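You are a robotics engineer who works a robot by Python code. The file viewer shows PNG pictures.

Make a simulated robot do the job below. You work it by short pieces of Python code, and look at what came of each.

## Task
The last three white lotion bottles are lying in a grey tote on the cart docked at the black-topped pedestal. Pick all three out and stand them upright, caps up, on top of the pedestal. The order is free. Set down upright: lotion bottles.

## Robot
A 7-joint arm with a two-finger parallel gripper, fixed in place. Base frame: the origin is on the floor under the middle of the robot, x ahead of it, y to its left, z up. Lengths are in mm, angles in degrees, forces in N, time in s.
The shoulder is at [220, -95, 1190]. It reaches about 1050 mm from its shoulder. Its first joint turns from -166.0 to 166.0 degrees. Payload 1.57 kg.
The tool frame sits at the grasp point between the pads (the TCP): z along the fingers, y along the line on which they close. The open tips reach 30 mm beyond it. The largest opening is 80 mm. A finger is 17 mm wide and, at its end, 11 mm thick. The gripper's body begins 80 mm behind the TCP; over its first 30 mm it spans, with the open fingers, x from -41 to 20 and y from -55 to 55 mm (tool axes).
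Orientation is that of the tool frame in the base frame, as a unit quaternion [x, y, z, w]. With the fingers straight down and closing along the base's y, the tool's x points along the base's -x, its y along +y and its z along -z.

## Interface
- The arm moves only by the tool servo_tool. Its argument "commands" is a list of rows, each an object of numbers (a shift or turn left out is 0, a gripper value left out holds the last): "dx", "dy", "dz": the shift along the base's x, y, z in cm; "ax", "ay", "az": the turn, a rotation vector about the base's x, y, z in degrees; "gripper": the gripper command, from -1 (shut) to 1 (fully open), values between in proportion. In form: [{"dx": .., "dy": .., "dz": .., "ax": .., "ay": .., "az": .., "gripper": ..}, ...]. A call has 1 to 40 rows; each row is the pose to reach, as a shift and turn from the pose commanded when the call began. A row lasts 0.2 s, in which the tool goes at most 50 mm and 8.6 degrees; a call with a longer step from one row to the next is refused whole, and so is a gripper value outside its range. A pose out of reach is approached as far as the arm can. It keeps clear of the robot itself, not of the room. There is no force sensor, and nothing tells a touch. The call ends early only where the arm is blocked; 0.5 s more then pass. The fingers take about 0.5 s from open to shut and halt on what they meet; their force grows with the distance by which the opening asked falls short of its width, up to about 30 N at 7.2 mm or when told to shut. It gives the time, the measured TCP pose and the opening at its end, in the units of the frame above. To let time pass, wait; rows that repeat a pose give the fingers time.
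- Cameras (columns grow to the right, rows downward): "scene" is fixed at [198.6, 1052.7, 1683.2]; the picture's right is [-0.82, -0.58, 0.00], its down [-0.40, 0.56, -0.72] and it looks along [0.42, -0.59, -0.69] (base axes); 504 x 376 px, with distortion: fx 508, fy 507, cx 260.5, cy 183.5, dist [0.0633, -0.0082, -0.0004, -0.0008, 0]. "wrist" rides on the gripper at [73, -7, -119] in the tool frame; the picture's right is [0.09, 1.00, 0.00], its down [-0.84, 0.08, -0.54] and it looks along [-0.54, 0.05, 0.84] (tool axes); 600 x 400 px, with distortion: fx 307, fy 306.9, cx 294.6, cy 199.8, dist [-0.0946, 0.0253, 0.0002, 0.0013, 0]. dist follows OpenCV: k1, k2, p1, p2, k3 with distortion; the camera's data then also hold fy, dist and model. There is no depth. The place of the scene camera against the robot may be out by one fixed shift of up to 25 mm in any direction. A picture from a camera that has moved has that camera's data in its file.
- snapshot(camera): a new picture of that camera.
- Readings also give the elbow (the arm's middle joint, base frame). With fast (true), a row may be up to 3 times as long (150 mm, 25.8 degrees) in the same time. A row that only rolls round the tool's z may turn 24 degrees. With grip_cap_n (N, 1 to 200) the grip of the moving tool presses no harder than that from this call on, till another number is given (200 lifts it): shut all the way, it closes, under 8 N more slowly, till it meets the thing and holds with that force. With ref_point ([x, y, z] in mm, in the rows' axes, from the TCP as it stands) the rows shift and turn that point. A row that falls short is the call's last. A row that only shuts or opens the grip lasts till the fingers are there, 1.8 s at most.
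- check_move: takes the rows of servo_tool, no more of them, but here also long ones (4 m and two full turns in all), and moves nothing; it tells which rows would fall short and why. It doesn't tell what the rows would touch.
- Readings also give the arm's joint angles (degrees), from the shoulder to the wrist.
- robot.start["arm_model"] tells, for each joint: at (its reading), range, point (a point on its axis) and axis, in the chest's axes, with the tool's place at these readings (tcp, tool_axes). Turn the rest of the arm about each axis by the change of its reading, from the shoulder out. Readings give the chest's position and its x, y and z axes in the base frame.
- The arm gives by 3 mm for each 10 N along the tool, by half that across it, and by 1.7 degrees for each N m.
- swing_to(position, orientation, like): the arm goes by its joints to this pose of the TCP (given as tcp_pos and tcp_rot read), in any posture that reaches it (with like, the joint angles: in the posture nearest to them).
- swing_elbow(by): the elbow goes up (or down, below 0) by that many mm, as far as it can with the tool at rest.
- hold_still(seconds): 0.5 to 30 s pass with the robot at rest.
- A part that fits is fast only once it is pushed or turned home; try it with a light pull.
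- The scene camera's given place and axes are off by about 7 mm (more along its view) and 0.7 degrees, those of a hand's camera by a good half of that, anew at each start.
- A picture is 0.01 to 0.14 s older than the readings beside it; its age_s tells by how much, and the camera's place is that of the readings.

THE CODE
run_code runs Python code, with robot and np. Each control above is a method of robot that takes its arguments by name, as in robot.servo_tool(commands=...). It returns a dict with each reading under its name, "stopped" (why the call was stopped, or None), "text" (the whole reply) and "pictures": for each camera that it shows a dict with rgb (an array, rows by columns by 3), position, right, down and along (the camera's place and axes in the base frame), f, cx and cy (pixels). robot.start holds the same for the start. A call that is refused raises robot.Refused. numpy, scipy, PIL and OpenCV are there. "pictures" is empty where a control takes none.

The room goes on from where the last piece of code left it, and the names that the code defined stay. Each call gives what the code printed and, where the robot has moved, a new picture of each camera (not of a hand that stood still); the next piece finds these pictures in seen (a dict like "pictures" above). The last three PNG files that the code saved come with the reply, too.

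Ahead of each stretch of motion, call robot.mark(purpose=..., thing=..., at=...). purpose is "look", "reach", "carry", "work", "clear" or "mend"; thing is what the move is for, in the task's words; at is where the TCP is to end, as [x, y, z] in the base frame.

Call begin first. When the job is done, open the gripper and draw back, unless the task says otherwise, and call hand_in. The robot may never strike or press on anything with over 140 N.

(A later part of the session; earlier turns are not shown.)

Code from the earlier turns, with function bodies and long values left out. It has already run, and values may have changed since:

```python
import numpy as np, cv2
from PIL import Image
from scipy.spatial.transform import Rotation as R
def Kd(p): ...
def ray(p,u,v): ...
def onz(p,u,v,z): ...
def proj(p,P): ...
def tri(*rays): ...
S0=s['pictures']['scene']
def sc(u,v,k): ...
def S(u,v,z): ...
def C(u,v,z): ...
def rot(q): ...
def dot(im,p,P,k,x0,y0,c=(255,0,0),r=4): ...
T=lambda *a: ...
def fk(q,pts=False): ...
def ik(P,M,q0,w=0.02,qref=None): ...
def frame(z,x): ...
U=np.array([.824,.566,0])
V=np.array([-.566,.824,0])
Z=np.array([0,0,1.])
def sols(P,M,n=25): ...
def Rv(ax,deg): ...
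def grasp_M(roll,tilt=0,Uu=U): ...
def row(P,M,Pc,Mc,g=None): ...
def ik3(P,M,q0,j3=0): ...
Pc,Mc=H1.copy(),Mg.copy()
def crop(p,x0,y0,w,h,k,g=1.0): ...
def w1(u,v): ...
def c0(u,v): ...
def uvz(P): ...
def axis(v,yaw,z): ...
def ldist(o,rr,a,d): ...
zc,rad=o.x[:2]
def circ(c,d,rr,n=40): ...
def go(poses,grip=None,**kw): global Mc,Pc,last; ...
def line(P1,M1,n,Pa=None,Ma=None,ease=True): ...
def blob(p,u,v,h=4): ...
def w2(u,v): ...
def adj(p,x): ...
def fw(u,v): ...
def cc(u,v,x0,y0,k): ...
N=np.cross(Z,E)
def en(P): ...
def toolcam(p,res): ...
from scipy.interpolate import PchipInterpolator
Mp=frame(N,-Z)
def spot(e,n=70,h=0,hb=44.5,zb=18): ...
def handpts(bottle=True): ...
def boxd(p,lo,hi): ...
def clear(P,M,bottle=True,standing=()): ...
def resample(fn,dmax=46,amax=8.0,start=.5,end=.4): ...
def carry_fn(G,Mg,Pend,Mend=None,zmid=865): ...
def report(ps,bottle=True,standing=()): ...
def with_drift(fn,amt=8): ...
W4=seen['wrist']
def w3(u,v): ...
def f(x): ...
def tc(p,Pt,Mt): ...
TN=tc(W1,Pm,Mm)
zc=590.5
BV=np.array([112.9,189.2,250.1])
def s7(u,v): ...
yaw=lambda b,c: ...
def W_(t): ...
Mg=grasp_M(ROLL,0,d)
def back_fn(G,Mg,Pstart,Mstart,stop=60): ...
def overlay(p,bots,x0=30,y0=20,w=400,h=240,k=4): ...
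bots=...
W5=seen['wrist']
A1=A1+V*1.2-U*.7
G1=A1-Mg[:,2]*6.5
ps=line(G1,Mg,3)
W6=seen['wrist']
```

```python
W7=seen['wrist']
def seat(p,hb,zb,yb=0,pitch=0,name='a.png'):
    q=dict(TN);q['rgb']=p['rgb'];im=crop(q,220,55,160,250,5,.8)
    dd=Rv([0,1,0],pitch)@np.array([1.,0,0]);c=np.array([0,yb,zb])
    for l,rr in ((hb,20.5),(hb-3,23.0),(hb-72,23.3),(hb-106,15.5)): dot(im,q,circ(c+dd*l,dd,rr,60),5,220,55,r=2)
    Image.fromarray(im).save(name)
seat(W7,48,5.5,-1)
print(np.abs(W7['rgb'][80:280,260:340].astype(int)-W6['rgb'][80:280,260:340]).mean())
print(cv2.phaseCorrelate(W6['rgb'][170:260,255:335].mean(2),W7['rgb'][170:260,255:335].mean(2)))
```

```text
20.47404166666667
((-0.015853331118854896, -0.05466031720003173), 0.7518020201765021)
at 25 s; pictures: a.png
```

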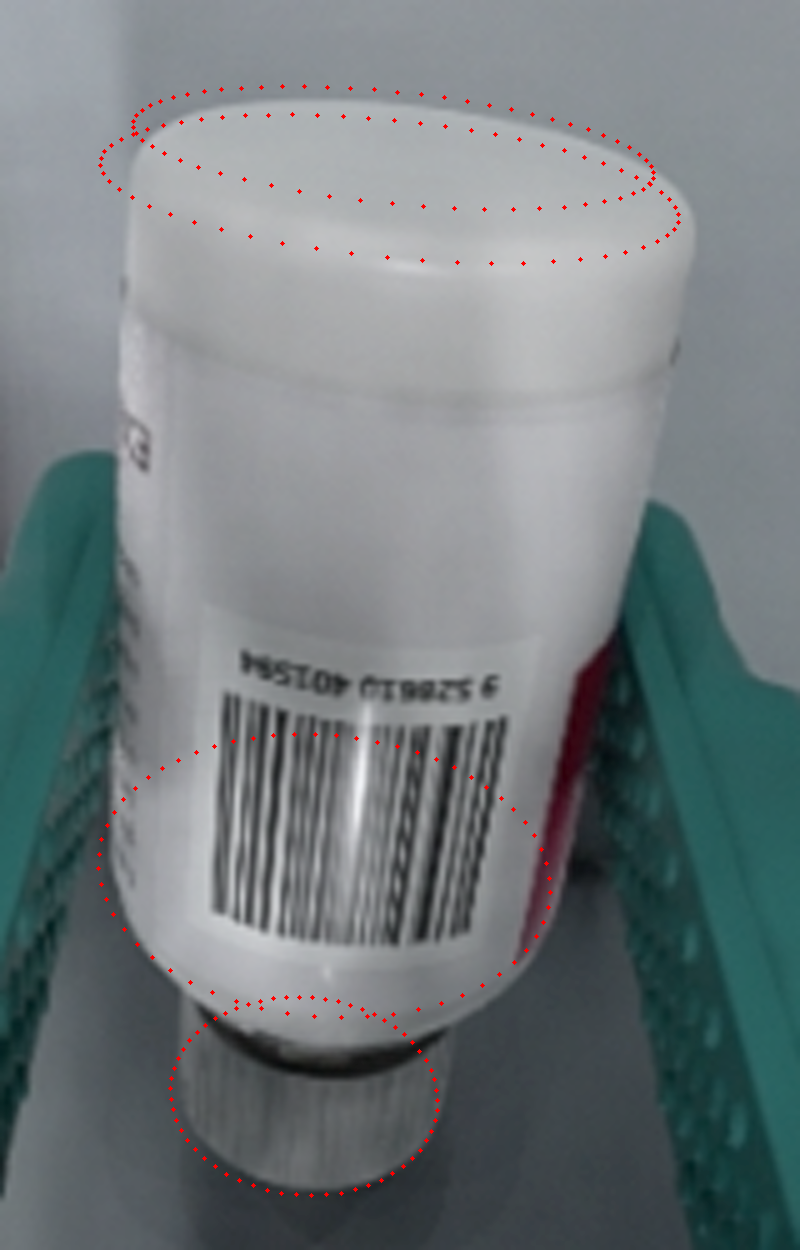

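```python
ZT=680.0
def from_here(fn):
    ts=np.linspace(0,.2,400);t0=ts[np.argmin([np.linalg.norm(fn(t)[0]-Pc) for t in ts])]
    return lambda t:fn(t0+(1-t0)*t)
T1=spot(320,hb=47,zb=5.5)
ps=resample(from_here(carry_fn(G1,Mg,T1+Z*15)),dmax=42,amax=7.5,start=.4)
cl=np.array([clear(p,m) for p,m in ps]);print(len(ps),cl.min(0))
ck=robot.check_move(commands=[row(p,m,Pc,Mc) for p,m in ps+[(T1,Mp)]])['text'];print(ck)
assert 'every row' in ck and cl.min()>10
go(ps,grip=-1)
```

```text
30 [ 23.3  17.  999. ]
every row is in reach
t: 32.3
tcp_pos: [898.9, -253.0, 741.4]
tcp_rot: [-0.267, 0.655, 0.267, 0.655]
gripper_width: 44.3
joint angles: [39.8, 99.5, 14.8, 59.7, -65.8, -89.6, 46.7]
elbow: [550.1, -357.7, 1082.3]
joints allow a turn about the tool's z of: [120.0, -280.0]
chest position: [220.8, -1.3, 1188.8]
chest axes: [[1.0, 0.0, -0.0011], [0.0, 1.0, 0.0014], [0.0011, -0.0014, 1.0]]
stopped None err [ 0.6 -0.2 -0.6] [ 0.   0.  -0.1]
at 32 s; pictures: scene, wrist
```

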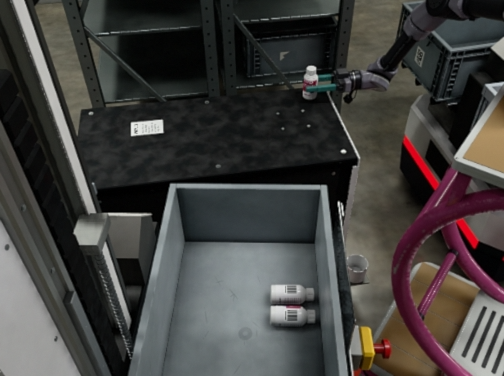

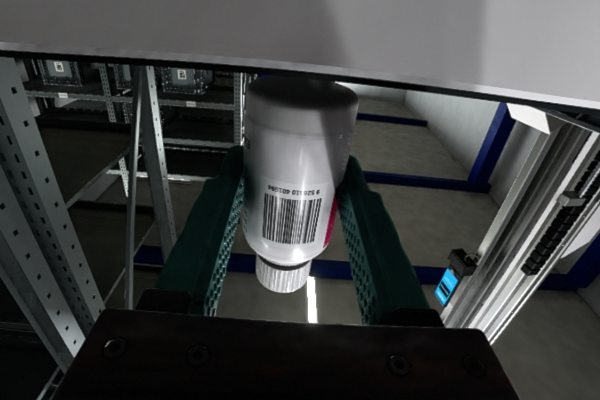

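```python
W8=seen['wrist'];S8=seen['scene']
print(cv2.phaseCorrelate(W7['rgb'][170:260,255:335].mean(2),W8['rgb'][170:260,255:335].mean(2)))
def edge(p,u,v0,v1):
    g=p['rgb'][v0:v1,u-1:u+2].astype(float).mean((1,2));dg=np.diff(g);i=np.argmax(dg);w=np.clip(dg[i-1:i+2],0,None)
    return v0+i+.5+(w@[-1,0,1])/w.sum()
def nz(p,u,v):
    o_,r_=ray(p,u,v);return np.array([en(o_)[1],o_[2]]),np.array([r_@N,r_[2]])
print(W8['rgb'][70:105,375].mean(1).astype(int))
for u4,u8 in ((320,375),(340,385)):
    a,b=nz(W4,u4,edge(W4,u4,38,55));c,dd=nz(W8,u8,edge(W8,u8,82,100));print(a,b[1]/b[0]*100,c,dd[1]/dd[0]*100)
    t=np.linalg.solve(np.array([b,-dd]).T,c-a);print(a+b*t[0],[ (a[1]+b[1]/b[0]*(n_-a[0]),c[1]+dd[1]/dd[0]*(n_-c[0])) for n_ in (0,4)])
Image.fromarray(crop(S8,270,50,110,90,10,.6)).save('a.png')
Image.fromarray(crop(W8,200,50,250,100,6,.5)).save('b.png')
```

```text
((0.0612564847718744, 0.19072378739735996), 0.5301694581000502)
[130 134 134 136 135 135 136 137 125  55   9   0   2   3   0  38 112 134
 125 118 112 104 100  91  85  74  64  51  48  47  56  65  64  65  64]
[-64.9 674.2] 9.001741704092831 [-52.1 669.1] 18.760411567725573
[ 12.  681.1] [(np.float64(680.0391474274553), np.float64(678.8712093693005)), (np.float64(680.399217095619), np.float64(679.6216258320095))]
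[-64.9 674.2] 9.09571971460986 [-52.1 669.1] 18.7951217381524
[ 12.5 681.2] [(np.float64(680.1001080144601), np.float64(678.8892878821977)), (np.float64(680.4639368030446), np.float64(679.6410927517238))]
at 32 s; pictures: a.png, b.png
```

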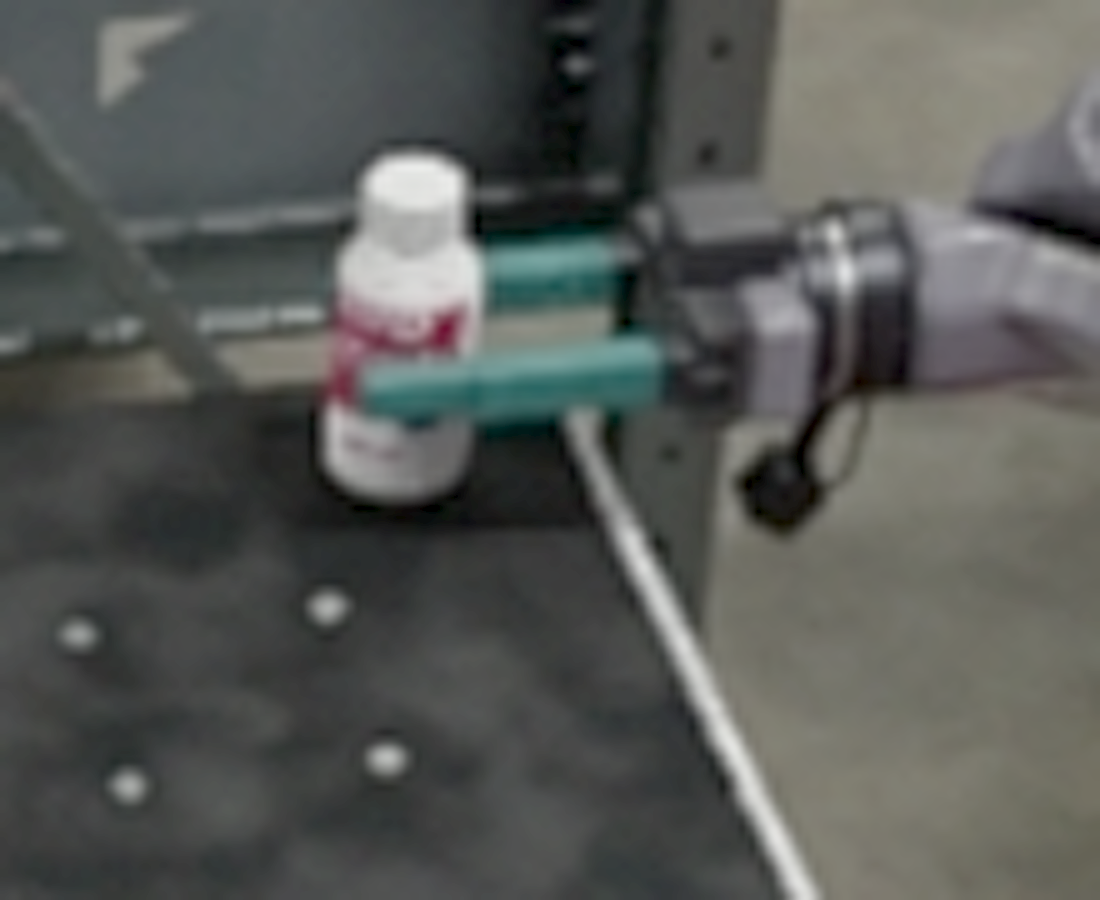

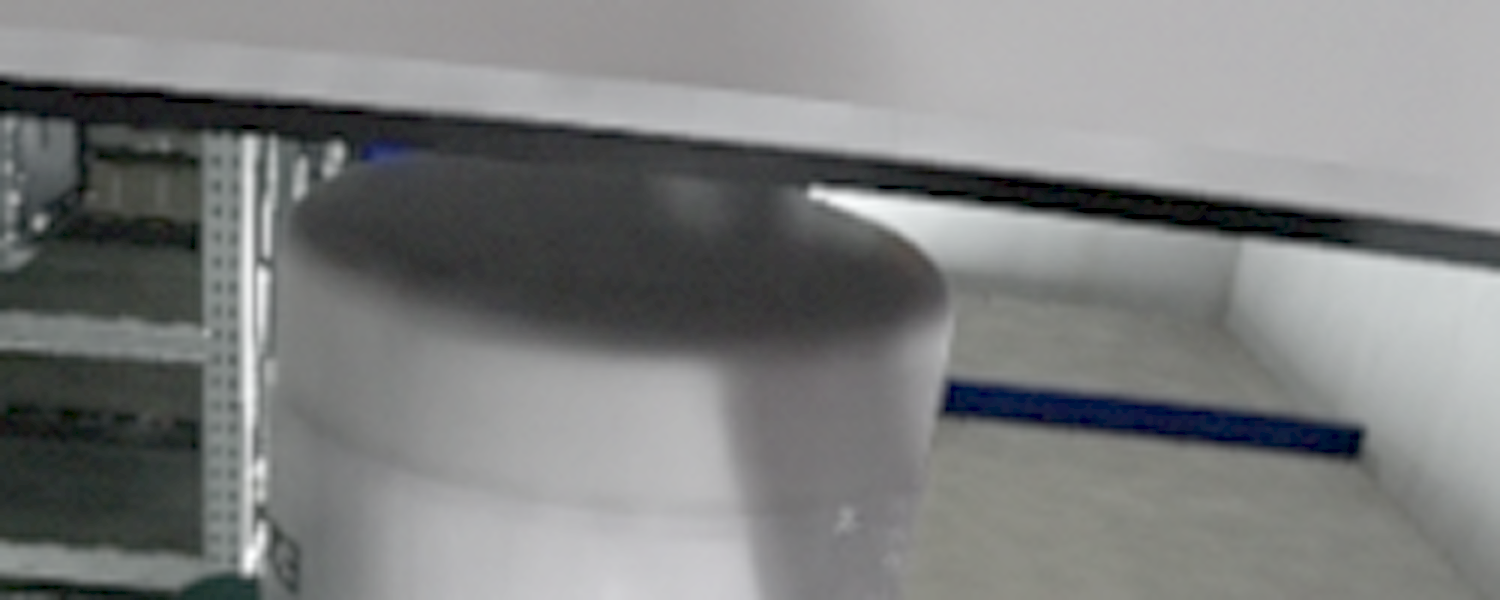

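```python
go([(T1+Z*h,Mp) for h in (7,2,0)],grip=-1)
robot.mark(purpose="clear",thing="first lotion bottle",at=(T1-N*60+Z*30).tolist())
go([(T1,Mp)],grip=.6)
```

```text
t: 33.2
tcp_pos: [898.2, -252.4, 727.1]
tcp_rot: [-0.268, 0.654, 0.268, 0.654]
gripper_width: 44.3
joint angles: [39.5, 101.9, 14.8, 56.6, -66.1, -89.9, 47.6]
elbow: [547.3, -354.7, 1060.0]
joints allow a turn about the tool's z of: [120.0, -270.0]
chest position: [220.8, -1.3, 1188.8]
chest axes: [[1.0, 0.0, -0.0011], [0.0, 1.0, 0.0014], [0.0011, -0.0014, 1.0]]
stopped None err [-0.1  0.4  0.1] [0.  0.  0.1]
t: 34.0
tcp_pos: [898.2, -252.4, 725.8]
tcp_rot: [-0.267, 0.655, 0.268, 0.654]
gripper_width: 64.5
joint angles: [39.5, 102.0, 14.8, 56.4, -66.1, -89.9, 47.7]
elbow: [546.9, -351.5, 1060.4]
joints allow a turn about the tool's z of: [120.0, -270.0]
chest position: [220.8, -1.2, 1188.8]
chest axes: [[1.0, 0.0, -0.0011], [0.0, 1.0, 0.0014], [0.0011, -0.0014, 1.0]]
stopped None err [-0.1  0.4 -1.2] [ 0.   0.1 -0. ]
at 34 s; pictures: scene, wrist
```

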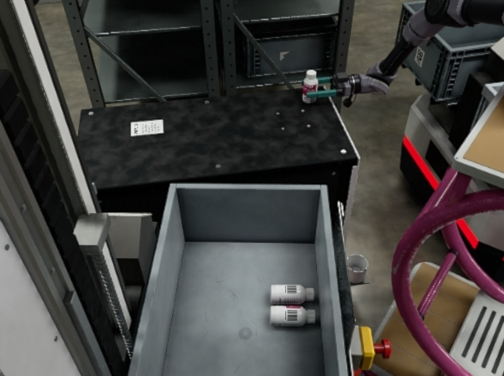

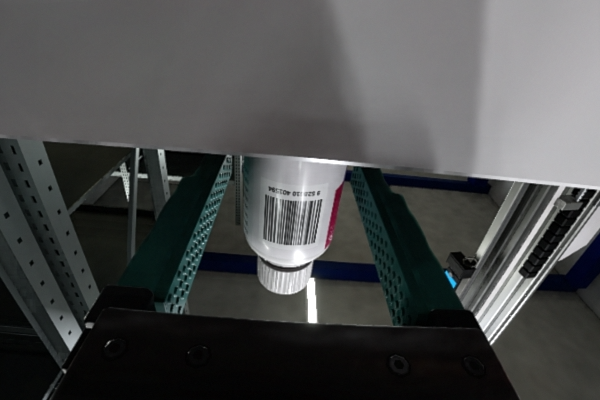

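```python
def handdense():
    pts=[(x,sg*y,z) for x in(-9,9) for sg in(-1,1) for y in(32,44) for z in np.linspace(-70,30,11)]
    return np.r_[np.array(pts,float),handpts(False)[12:]]
def dbottles(P,M,standing,pts):
    e=np.array([en(x) for x in P+pts@M.T]);out=999
    for s_ in standing:
        rr=np.hypot(e[:,0]-s_,e[:,1]-70)-23.5;hh=e[:,2]-(ZT+108)
        out=min(out,np.hypot(np.maximum(rr,0),np.maximum(hh,0)).min())
    return out
def return_fn(T,G,Mg,stop=60,zmid=865):
    H=G-Mg[:,2]*245
    qa=ik3(H,Mg,np.array([-45,55,0,99,-150,-29,0.]),-5);qb=ik3(T+Z*60-N*40,Mp,np.array([25,90,0,87,-34,-110,34.]),-3)
    B=T-N*45;dv=(B-H)*[1,1,0]
    way=[T,T-N*28+Z*22,B+Z*68,(H+dv*.88)*[1,1,0]+Z*(zmid-32),(H+dv*.65)*[1,1,0]+Z*(zmid-8),(H+dv*.3)*[1,1,0]+Z*zmid,(H+dv*.09)*[1,1,0]+Z*(zmid-12),G-Mg[:,2]*190,G-Mg[:,2]*110,G-Mg[:,2]*stop]
    tt=np.array([0,.035,.085,.18,.34,.57,.75,.87,.95,1]);sp=PchipInterpolator(tt,np.array(way))
    e0=R.from_matrix(Mg@fk(qa)[1].T).as_rotvec();e1=R.from_matrix(Mp@fk(qb)[1].T).as_rotvec()
    def fn(t):
        k=1-np.clip((t-.07)/(.88-.07),0,1);m=fk(qa+(qb-qa)*k)[1]
        return sp(t),R.from_rotvec(e0*(1-k)+e1*k).as_matrix()@m
    return fn
Mg=grasp_M(2,0,Rv(Z,.3)@U);A2=W_([76,BV[1]-2.1,zc]);G2=A2-Mg[:,2]*6.5
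ps=resample(return_fn(T1,G2,Mg));print(len(ps))
for p,m in ps: print(p,m[:,2],clear(p,m,False)[:2],round(dbottles(p,m,[320],handdense()),1))
print(robot.check_move(commands=[row(p,m,Pc,Mc) for p,m in ps+[(G2,Mg)]])['text'])
```

```text
29
[ 884.6 -266.2  739.4] [ 0.7  0.7 -0. ] [471.   46.5] 8.8
[ 870.7 -282.   779.3] [ 0.7  0.7 -0. ] [476.3  80.1] 10.8
[ 859.7 -277.7  806.1] [ 0.6  0.8 -0.1] [465.7  98.6] 8.1
[ 845.3 -241.9  822.4] [ 0.5  0.8 -0.1] [427.8 102.3] 22.3
[ 830.3 -201.7  833.2] [ 0.4  0.9 -0.2] [387.  103.7] 42.1
[ 814.9 -166.4  841.2] [ 0.3  0.9 -0.3] [350.5 108.9] 68.9
[ 799.2 -130.2  847.8] [ 0.2  0.9 -0.3] [314.1 119. ] 78.4
[783.2 -93.5 852.8] [ 0.1  0.9 -0.4] [278.2 132.7] 78.7
[767.3 -56.8 856.3] [-0.   0.9 -0.5] [243.3 145.3] 86.5
[751.3 -20.1 858.5] [-0.1  0.9 -0.5] [209.2 151.3] 108.6
[734.8  17.7 860.3] [-0.2  0.8 -0.6] [175.5 152.4] 143.0
[718.3  55.9 861.9] [-0.3  0.7 -0.6] [143.1 159.9] 185.7
[701.9  93.4 863.3] [-0.3  0.7 -0.7] [113.7 172.7] 228.2
[686.2 129.7 864.2] [-0.4  0.6 -0.7] [ 89.  188.8] 270.2
[671.3 163.8 864.8] [-0.4  0.5 -0.8] [ 69.1 206.2] 314.3
[657.7 195.2 865. ] [-0.4  0.4 -0.8] [ 56.1 223.2] 358.8
[644.8 224.7 864.4] [-0.4  0.3 -0.9] [ 52.4 239.9] 403.9
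[632.5 253.2 863. ] [-0.4  0.3 -0.9] [ 50.9 256.3] 449.6
[620.8 280.  860.9] [-0.4  0.2 -0.9] [ 52.1 272.1] 494.7
[610.  304.8 858. ] [-0.3  0.1 -0.9] [ 53.9 287. ] 538.3
[600.3 327.2 854.5] [-0.3  0.1 -1. ] [ 53.4 300.6] 568.7
[591.1 348.  848.4] [-0.2  0.1 -1. ] [ 53.3 312.9] 594.0
[581.7 369.7 833.8] [-0.2  0.  -1. ] [ 51.7 324.1] 618.9
[573.8 387.7 813.5] [-0.1  0.  -1. ] [ 55.2 332.2] 639.7
[569.4 397.3 790.7] [-0.  0. -1.] [ 63.7 334.2] 648.3
[568.3 399.  755.4] [-0.  0. -1.] [ 66.7 329.3] 645.2
[567.6 400.  709.6] [-0.  0. -1.] [ 37.2 327.6] 644.8
[566.9 401.  675.3] [-0.  0. -1.] [ 34.7 321.7] 644.5
[566.5 401.5 657. ] [-0.  0. -1.] [ 34.7 318.7] 643.4
every row is in reach
at 34 s; pictures: scene, wrist
```

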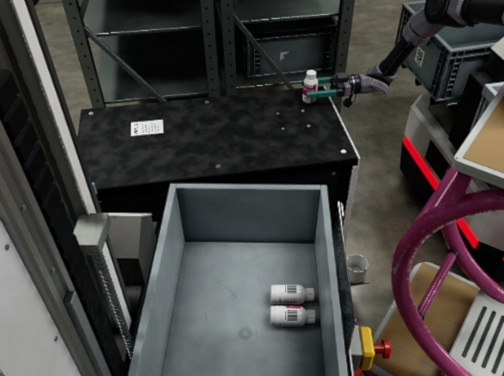

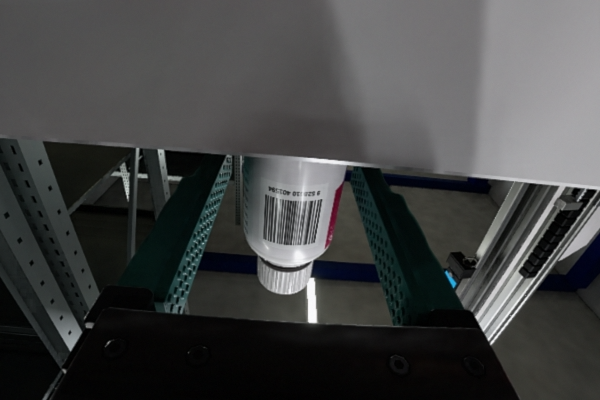

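```python
def return_fn(T,G,Mg,stop=60,zmid=865):
    H=G-Mg[:,2]*245
    qa=ik3(H,Mg,np.array([-45,55,0,99,-150,-29,0.]),-5);qb=ik3(T+Z*60-N*60,Mp,np.array([25,90,0,87,-34,-110,34.]),-3)
    B=T-N*66;dv=(B-H)*[1,1,0]
    way=[T,T-N*42+Z*22,B+Z*70,(H+dv*.88)*[1,1,0]+Z*(zmid-26),(H+dv*.65)*[1,1,0]+Z*(zmid-6),(H+dv*.3)*[1,1,0]+Z*zmid,(H+dv*.09)*[1,1,0]+Z*(zmid-12),G-Mg[:,2]*190,G-Mg[:,2]*110,G-Mg[:,2]*stop]
    tt=np.array([0,.035,.085,.18,.34,.57,.75,.87,.95,1]);sp=PchipInterpolator(tt,np.array(way))
    e0=R.from_matrix(Mg@fk(qa)[1].T).as_rotvec();e1=R.from_matrix(Mp@fk(qb)[1].T).as_rotvec()
    def fn(t):
        k=1-np.clip((t-.07)/(.88-.07),0,1);m=fk(qa+(qb-qa)*k)[1]
        return sp(t),R.from_rotvec(e0*(1-k)+e1*k).as_matrix()@m
    return fn
ps=resample(return_fn(T1,G2,Mg));db=[round(dbottles(p,m,[320],handdense()),1) for p,m in ps];cl=np.array([clear(p,m,False) for p,m in ps]);print(len(ps),db[:8],cl.min(0))
ck=robot.check_move(commands=[row(p,m,Pc,Mc) for p,m in ps+[(G2,Mg)]])['text'];print(ck)
assert 'every row' in ck and cl.min()>20 and min(db[2:])>18
robot.mark(purpose="reach",thing="second lotion bottle",at=G2.tolist())
go(ps,grip=[.6]*6+[53/40-1]*(len(ps)-6))
```

```text
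30 [np.float64(8.7), np.float64(18.5), np.float64(26.4), np.float64(22.4), np.float64(35.6), np.float64(61.9), np.float64(85.2), np.float64(91.3)] [ 34.7  43.9 999. ]
every row is in reach
t: 41.0
tcp_pos: [566.5, 401.0, 657.1]
tcp_rot: [0.954, 0.299, -0.006, -0.016]
gripper_width: 53.5
joint angles: [-61.8, 79.8, -10.9, 81.3, -138.3, -25.6, -1.4]
elbow: [432.2, 284.6, 1226.7]
joints allow a turn about the tool's z of: [190.0, -180.0]
chest position: [222.1, 1.6, 1189.2]
chest axes: [[1.0, 0.0, -0.0009], [0.0, 1.0, -0.0007], [0.0009, 0.0007, 1.0]]
stopped None err [-0.  -0.5  0.1] [-0.1  0.1  0. ]
at 41 s; pictures: scene, wrist
```

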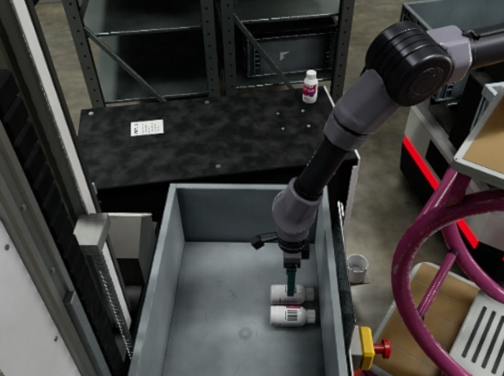

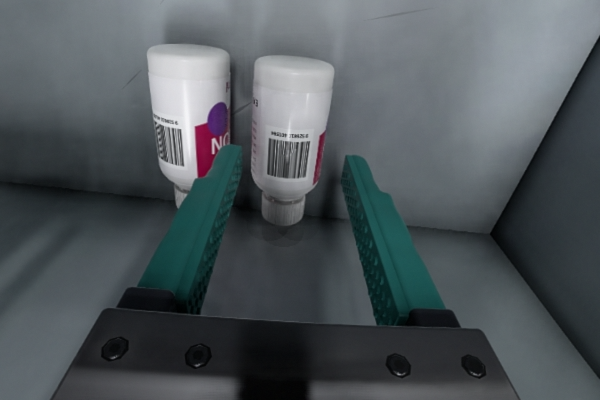

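```python
W9=seen['wrist'];Pn=np.array(last['tcp_pos']);Mn=rot(last['tcp_rot'])
x0,y0,k=140,35,7
im=crop(W9,x0,y0,230,200,k,.8)
for b,d in bots[1:]:
    for l,rr in ((3,23),(72,rad),(106,15.5)): dot(im,W9,circ(b-d*l,d,rr),k,x0,y0,r=2)
hw=last['gripper_width']/2
for zz,c in((30,(255,255,0)),(66.5,(0,255,0))):
    dot(im,W9,[Pn+Mn@np.array([x,y,zz]) for x in np.linspace(-8.5,8.5 if zz==30 else 45,12) for y in(-hw-.55,-hw-11.55,hw+1.8)],k,x0,y0,c,2)
Image.fromarray(im).save('a.png')
```

```text
at 41 s; pictures: a.png
```

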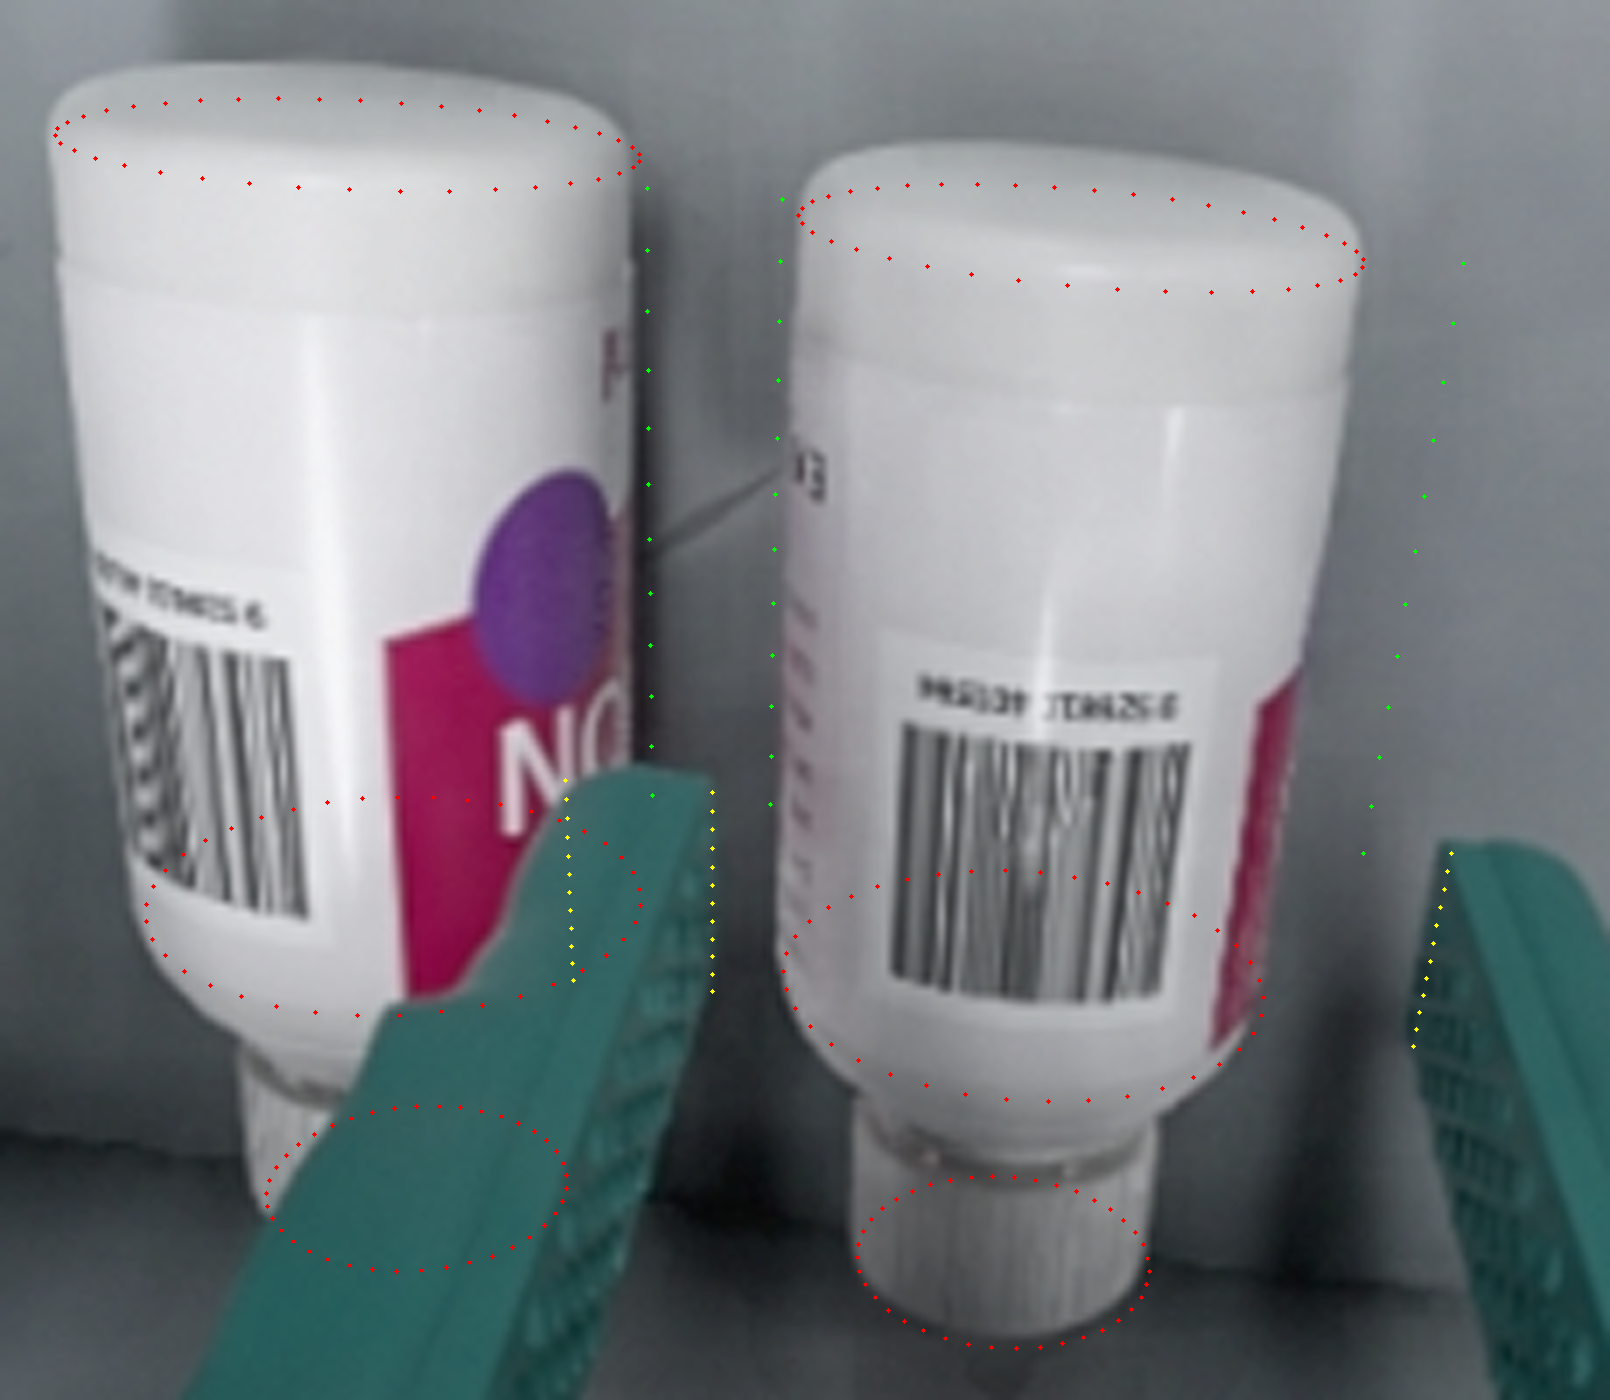

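```python
G2=G2+V*.5
ps=[(G2-Mg[:,2]*h,Mg) for h in (46,28,12,3,0)]
g=53/40-1
go(ps+[ps[-1]]*2,grip=[g]*6+[-1])
```

```text
t: 43.6
tcp_pos: [565.6, 404.1, 596.3]
tcp_rot: [0.954, 0.299, -0.002, -0.015]
gripper_width: 44.1
joint angles: [-62.2, 87.6, -11.3, 73.8, -136.9, -25.0, -1.2]
elbow: [430.9, 286.0, 1169.6]
joints allow a turn about the tool's z of: [180.0, -190.0]
chest position: [222.1, 1.6, 1189.2]
chest axes: [[1.0, 0.0, -0.0009], [0.0, 1.0, -0.0008], [0.0009, 0.0008, 1.0]]
stopped None err [ 0.5  0.5 -0.7] [-0.1 -0.4  0. ]
at 44 s; pictures: scene, wrist
```

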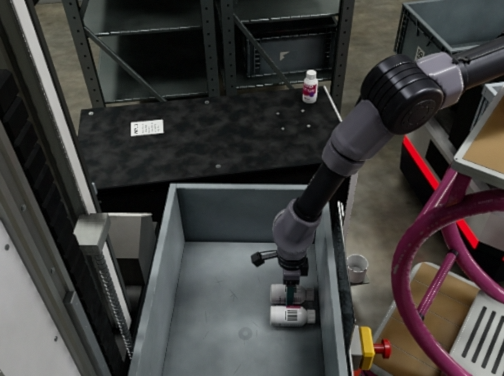

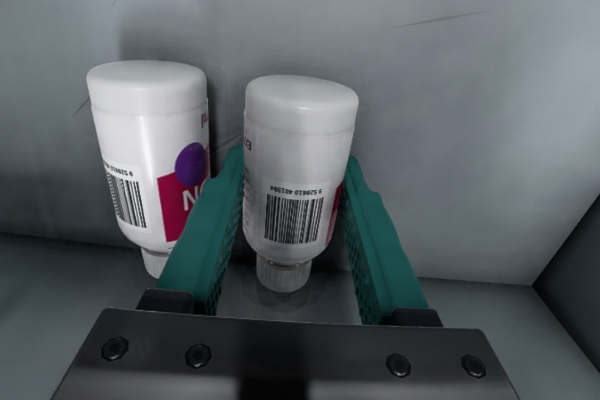

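```python
W10=seen['wrist'];seat(W10,47,5.5,.6)
def carry_rows(G,Mg,T,h=12):
    fn=with_drift(carry_fn(G,Mg,T+Z*h),6)
    pre=[(G-Mg[:,2]*x,Mg) for x in (5,17)]
    ts=np.linspace(0,.2,400);t0=ts[np.argmin([np.linalg.norm(fn(t)[0]-pre[-1][0]) for t in ts])]
    return pre+resample(lambda t:fn(t0+(1-t0)*t),dmax=42,amax=7.5,start=.55)
T2=spot(220,hb=47,zb=5.5)
ps=carry_rows(G2,Mg,T2)
cl=np.array([clear(p,m) for p,m in ps]);db=[dbottles(p,m,[320],np.r_[handdense(),handpts()]) for p,m in ps+[(T2,Mp)]];print(len(ps),cl.min(0),min(db))
ck=robot.check_move(commands=[row(p,m,Pc,Mc) for p,m in ps+[(T2,Mp)]])['text'];print(ck)
assert 'every row' in ck and cl.min()>10 and min(db)>20
robot.mark(purpose="carry",thing="second lotion bottle",at=T2.tolist())
go(ps,grip=-1)
```

```text
33 [ 12.9  14.  999. ] 31.758280747638494
every row is in reach
t: 51.3
tcp_pos: [828.4, -180.7, 739.0]
tcp_rot: [-0.268, 0.655, 0.268, 0.654]
gripper_width: 44.1
joint angles: [39.6, 95.1, 13.7, 80.5, -59.5, -90.5, 29.9]
elbow: [558.3, -360.3, 1114.3]
joints allow a turn about the tool's z of: [140.0, -280.0]
chest position: [221.7, -1.9, 1188.8]
chest axes: [[1.0, 0.0, -0.0011], [0.0, 1.0, 0.0013], [0.0011, -0.0013, 1.0]]
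stopped None err [ 0.2  0.7 -0. ] [-0.   0.1  0. ]
at 51 s; pictures: scene, wrist, a.png
```

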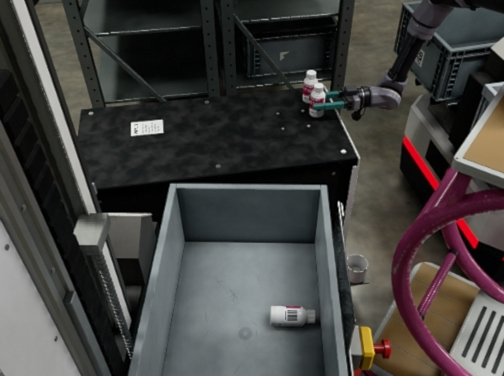

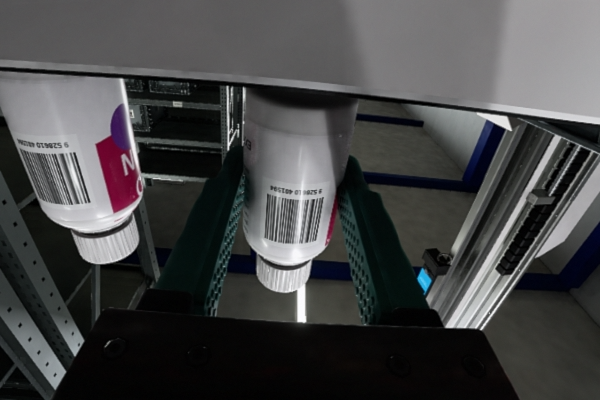

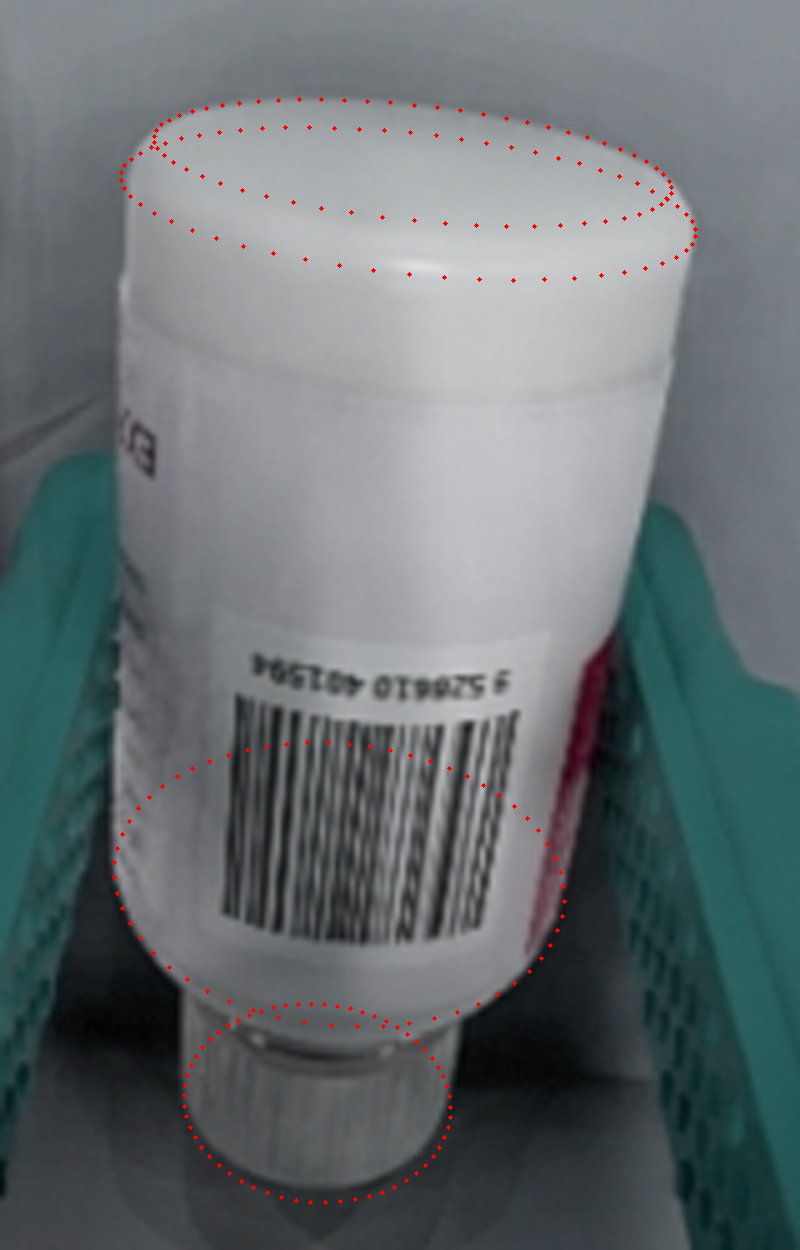

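```python
W11=seen['wrist'];S11=seen['scene']
sh=cv2.phaseCorrelate(W10['rgb'][170:260,255:335].mean(2),W11['rgb'][170:260,255:335].mean(2));print(sh)
print('third bottle shift px',cv2.phaseCorrelate(S0['rgb'][304:332,262:322].mean(2),S11['rgb'][304:332,262:322].mean(2)))
assert np.hypot(*sh[0])<1.5
go([(T2+Z*h,Mp) for h in (5.5,1.5,0)],grip=-1)
robot.mark(purpose="clear",thing="second lotion bottle",at=(T2-N*66+Z*70).tolist())
go([(T2,Mp)],grip=.6)
overlay(W10,bots[2:],x0=60,y0=40,w=200,h=260,k=5)
```

```text
((0.13021638439037275, 0.02244352792967419), 0.7313000104796153)
third bottle shift px ((0.2879064811265408, -0.13566463213651758), 0.8292351202128121)
t: 52.1
tcp_pos: [828.7, -181.6, 728.6]
tcp_rot: [-0.268, 0.656, 0.269, 0.652]
gripper_width: 44.1
joint angles: [39.5, 96.7, 13.7, 78.6, -59.8, -90.6, 30.4]
elbow: [554.8, -361.7, 1100.0]
joints allow a turn about the tool's z of: [140.0, -280.0]
chest position: [221.7, -2.0, 1188.8]
chest axes: [[1.0, 0.0, -0.0011], [0.0, 1.0, 0.0013], [0.0011, -0.0013, 1.0]]
stopped None err [ 0.5 -0.2  1.6] [-0.   0.3  0.1]
t: 52.9
tcp_pos: [828.9, -181.5, 728.3]
tcp_rot: [-0.268, 0.655, 0.269, 0.654]
gripper_width: 64.2
joint angles: [39.5, 96.7, 13.7, 78.5, -59.8, -90.6, 30.5]
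elbow: [554.8, -361.7, 1100.0]
joints allow a turn about the tool's z of: [140.0, -280.0]
chest position: [221.7, -2.0, 1188.8]
chest axes: [[1.0, 0.0, -0.0011], [0.0, 1.0, 0.0013], [0.0011, -0.0013, 1.0]]
stopped None err [ 0.7 -0.1  1.3] [0.  0.1 0.1]
at 53 s; pictures: scene, wrist, a.png
```

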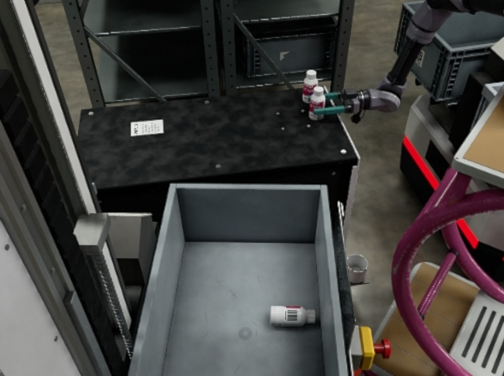

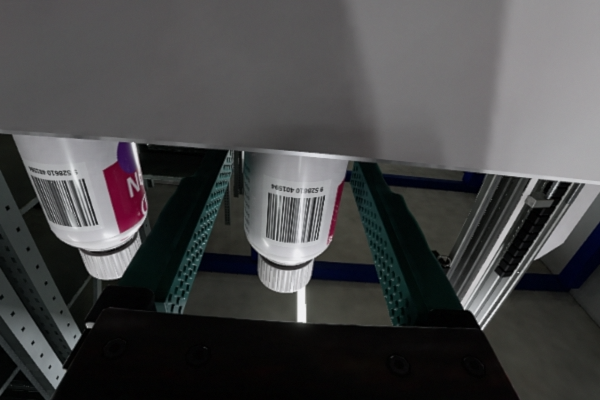

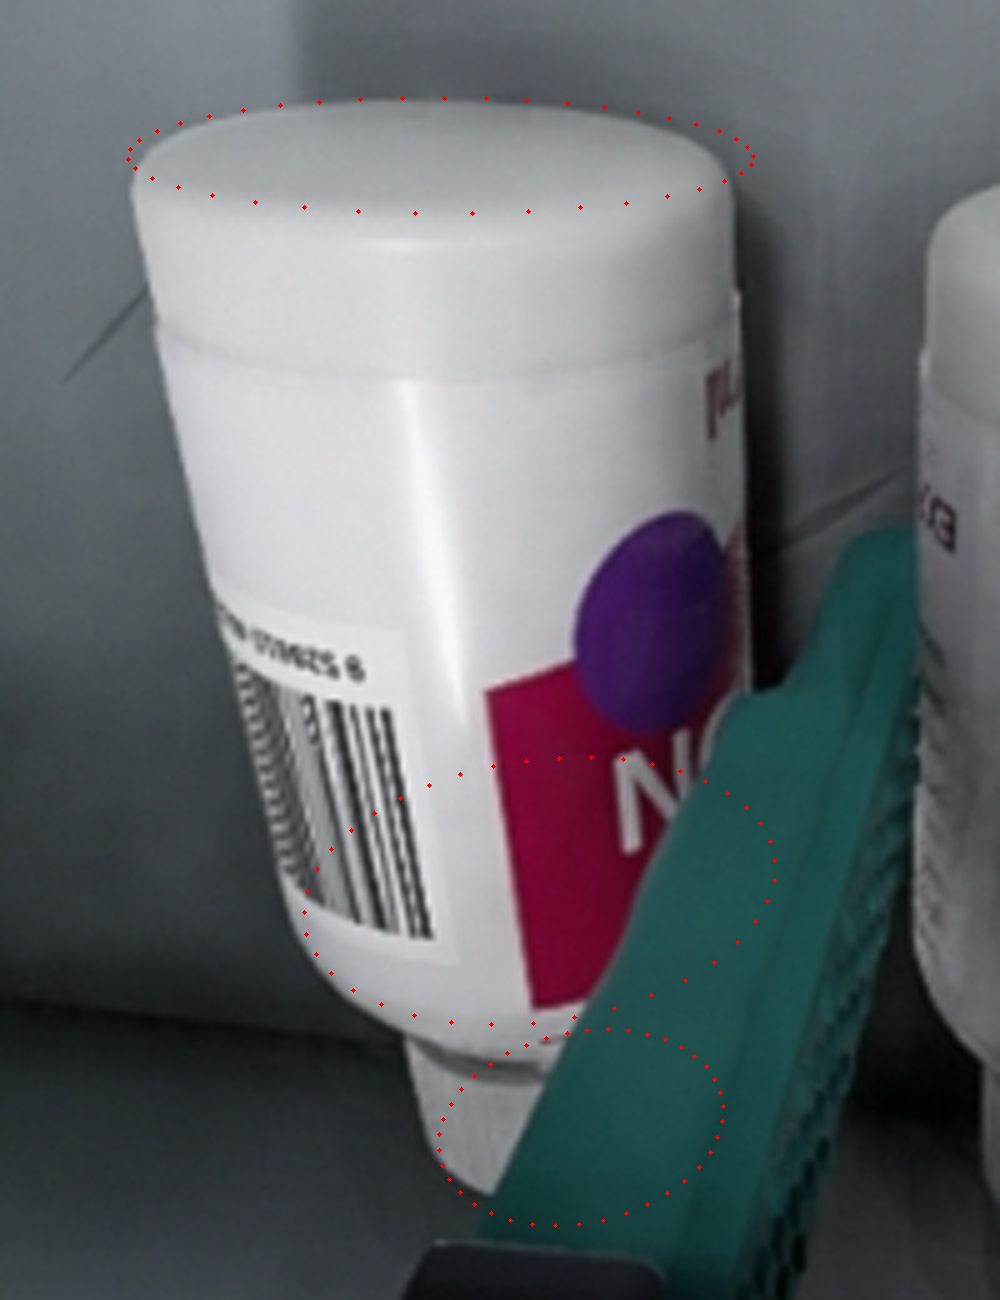

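```python
Mg=grasp_M(2,0,Rv(Z,-1.0)@U);A3=W_([78,250.9,zc]);G3=A3-Mg[:,2]*6.5
ps=resample(return_fn(T2,G3,Mg,stop=28),end=.6)+[(G3-Mg[:,2]*h,Mg) for h in (12,3,0)]
db=[round(dbottles(p,m,[320,220],handdense()),1) for p,m in ps];cl=np.array([clear(p,m,False) for p,m in ps]);print(len(ps),db[:8],cl.min(0))
ck=robot.check_move(commands=[row(p,m,Pc,Mc) for p,m in ps])['text'];print(ck)
assert 'every row' in ck and cl.min()>20 and min(db[2:])>18 and len(ps)<=38
robot.mark(purpose="reach",thing="third lotion bottle",at=G3.tolist())
go(ps+[ps[-1]]*2,grip=[.6]*(len(ps)+1)+[-1])
```

```text
33 [np.float64(8.6), np.float64(19.0), np.float64(25.7), np.float64(22.0), np.float64(35.1), np.float64(56.6), np.float64(71.0), np.float64(70.4)] [ 31.1  44.4 999. ]
every row is in reach
t: 61.6
tcp_pos: [530.2, 457.1, 597.5]
tcp_rot: [0.958, 0.288, -0.005, -0.015]
gripper_width: 44.4
joint angles: [-68.0, 89.7, -13.3, 67.3, -136.9, -30.4, 10.1]
elbow: [390.9, 302.4, 1150.1]
joints allow a turn about the tool's z of: [170.0, -190.0]
chest position: [220.6, 0.8, 1188.5]
chest axes: [[1.0, 0.0, -0.0008], [0.0, 1.0, -0.0009], [0.0008, 0.0009, 1.0]]
stopped None err [-0.7  0.2  0.5] [-0.2 -0.1 -0. ]
at 62 s; pictures: scene, wrist
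```

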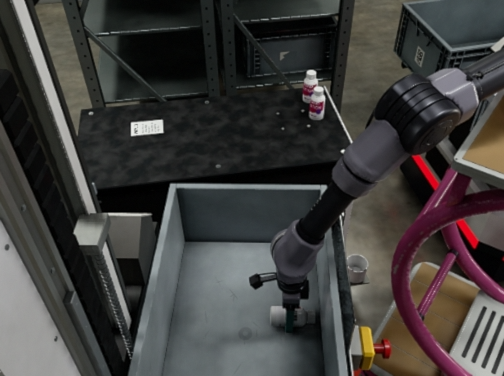

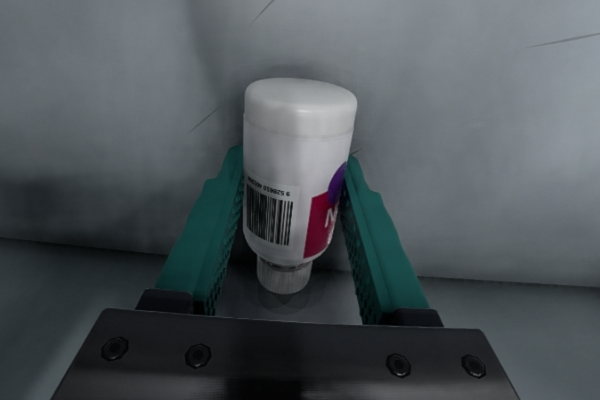

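```python
W12=seen['wrist'];seat(W12,45.6,6.7,.3)
T3_=spot(120,hb=45.8,zb=6.5)
ps=carry_rows(G3,Mg,T3_)
cl=np.array([clear(p,m) for p,m in ps]);db=[dbottles(p,m,[320,220],np.r_[handdense(),handpts()]) for p,m in ps+[(T3_,Mp)]];print(len(ps),cl.min(0),min(db))
report(ps[-14:])
ck=robot.check_move(commands=[row(p,m,Pc,Mc) for p,m in ps+[(T3_,Mp)]])['text'];print(ck)
```

```text
34 [ 14.7  12.8 999. ] 31.86678784484073
[645.3 172.6 862.2] [-0.5  0.7 -0.5] [ 28.4 156.1 999. ] [-13.  66.  -3. 100. -94. -83.  37.]
[656.3 144.9 860.8] [-0.4  0.8 -0.4] [ 43.7 145.  999. ] [ -9.  67.  -3. 101. -90. -86.  36.]
[667.2 117.3 859.2] [-0.4  0.9 -0.4] [ 65.6 134.2 999. ] [ -5.  68.  -3. 101. -86. -89.  35.]
[677.8  90.3 857.4] [-0.3  0.9 -0.3] [ 88.6 123.6 999. ] [ -0.  70.  -3. 102. -81. -92.  35.]
[688.5  63.4 854.5] [-0.2  1.  -0.3] [112.8 112.7 999. ] [  4.  71.  -3. 103. -77. -94.  35.]
[699.6  35.4 849.3] [-0.   1.  -0.2] [135.2 100.1 999. ] [  8.  73.  -3. 103. -72. -97.  34.]
[710.7   7.2 841.9] [ 0.1  1.  -0.2] [157.2  86.1 999. ] [  11.   75.   -3.  102.  -67. -100.   34.]
[721.6 -20.2 832.7] [ 0.2  1.  -0.1] [180.1  71.  999. ] [  15.   77.   -3.  102.  -62. -103.   34.]
[731.7 -45.7 821.9] [ 0.3  0.9 -0.1] [202.8  56.1 999. ] [  17.   79.   -3.  101.  -56. -105.   34.]
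[740.6 -68.3 809.8] [ 0.4  0.9 -0.1] [224.2  47.3 999. ] [  20.   82.   -3.  101.  -50. -108.   34.]
[749.2 -90.1 793.1] [ 0.5  0.8 -0. ] [246.4  44.3 999. ] [  21.   85.   -3.  100.  -43. -111.   33.]
[ 756.4 -108.1  770.2] [ 0.6  0.8 -0. ] [266.6  37.2 999. ] [  22.   88.   -3.   98.  -35. -115.   33.]
[ 757.4 -110.8  753.9] [ 0.7  0.7 -0. ] [271.1  28.9 999. ] [  22.   91.   -3.   98.  -27. -119.   33.]
[ 757.4 -110.8  737.8] [ 0.7  0.7 -0. ] [271.2  12.8 999. ] [  22.   93.   -3.   95.  -26. -118.   34.]
every row is in reach
at 62 s; pictures: scene, wrist, a.png
```

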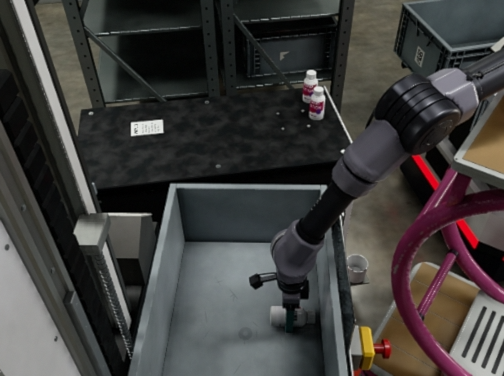

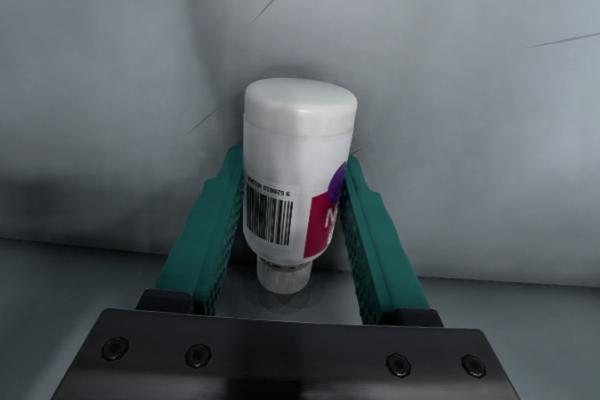

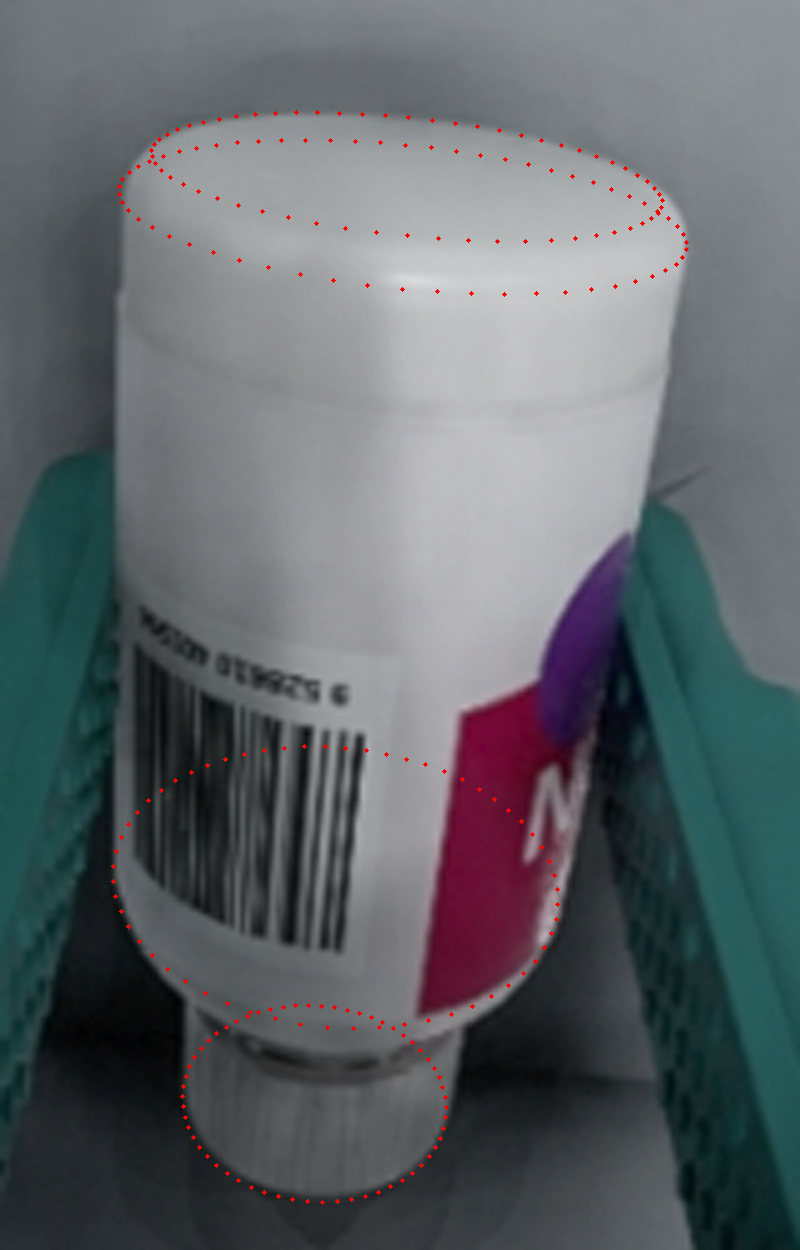

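```python
def carry_rows(G,Mg,T,h=12,zmid=865):
    fn=with_drift(carry_fn(G,Mg,T+Z*h,zmid=zmid),6)
    pre=[(G-Mg[:,2]*x,Mg) for x in (5,17)]
    ts=np.linspace(0,.2,400);t0=ts[np.argmin([np.linalg.norm(fn(t)[0]-pre[-1][0]) for t in ts])]
    return pre+resample(lambda t:fn(t0+(1-t0)*t),dmax=42,amax=7.5,start=.55)
T3_=spot(120,hb=45.7,zb=6.7)
ps=carry_rows(G3,Mg,T3_,zmid=885)
cl=np.array([clear(p,m) for p,m in ps]);print(len(ps),cl[:,0].round(0),cl[:,1].min())
ck=robot.check_move(commands=[row(p,m,Pc,Mc) for p,m in ps+[(T3_,Mp)]])['text'];print(ck)
assert 'every row' in ck and cl.min()>10 and cl[10:,0].min()>28
robot.mark(purpose="carry",thing="third lotion bottle",at=T3_.tolist())
go(ps,grip=-1)
```

```text
34 [ 15.  15.  16.  19.  21.  21.  20.  28.  55.  73.  80.  81.  78.  77.
  71.  64.  58.  54.  49.  47.  48.  58.  76.  97. 119. 143. 162. 182.
 204. 224. 246. 267. 271. 271.] 12.699930983304853
every row is in reach
t: 69.6
tcp_pos: [757.1, -110.7, 737.4]
tcp_rot: [-0.268, 0.656, 0.267, 0.653]
gripper_width: 44.4
joint angles: [36.8, 94.3, 11.7, 95.6, -51.2, -95.6, 17.1]
elbow: [570.9, -347.1, 1116.4]
joints allow a turn about the tool's z of: [160.0, -250.0]
chest position: [220.2, -0.8, 1190.0]
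chest axes: [[1.0, 0.0, -0.001], [0.0, 1.0, 0.0012], [0.001, -0.0012, 1.0]]
stopped None err [-0.2  0.3 -0.3] [-0.2  0.2 -0. ]
at 70 s; pictures: scene, wrist
```

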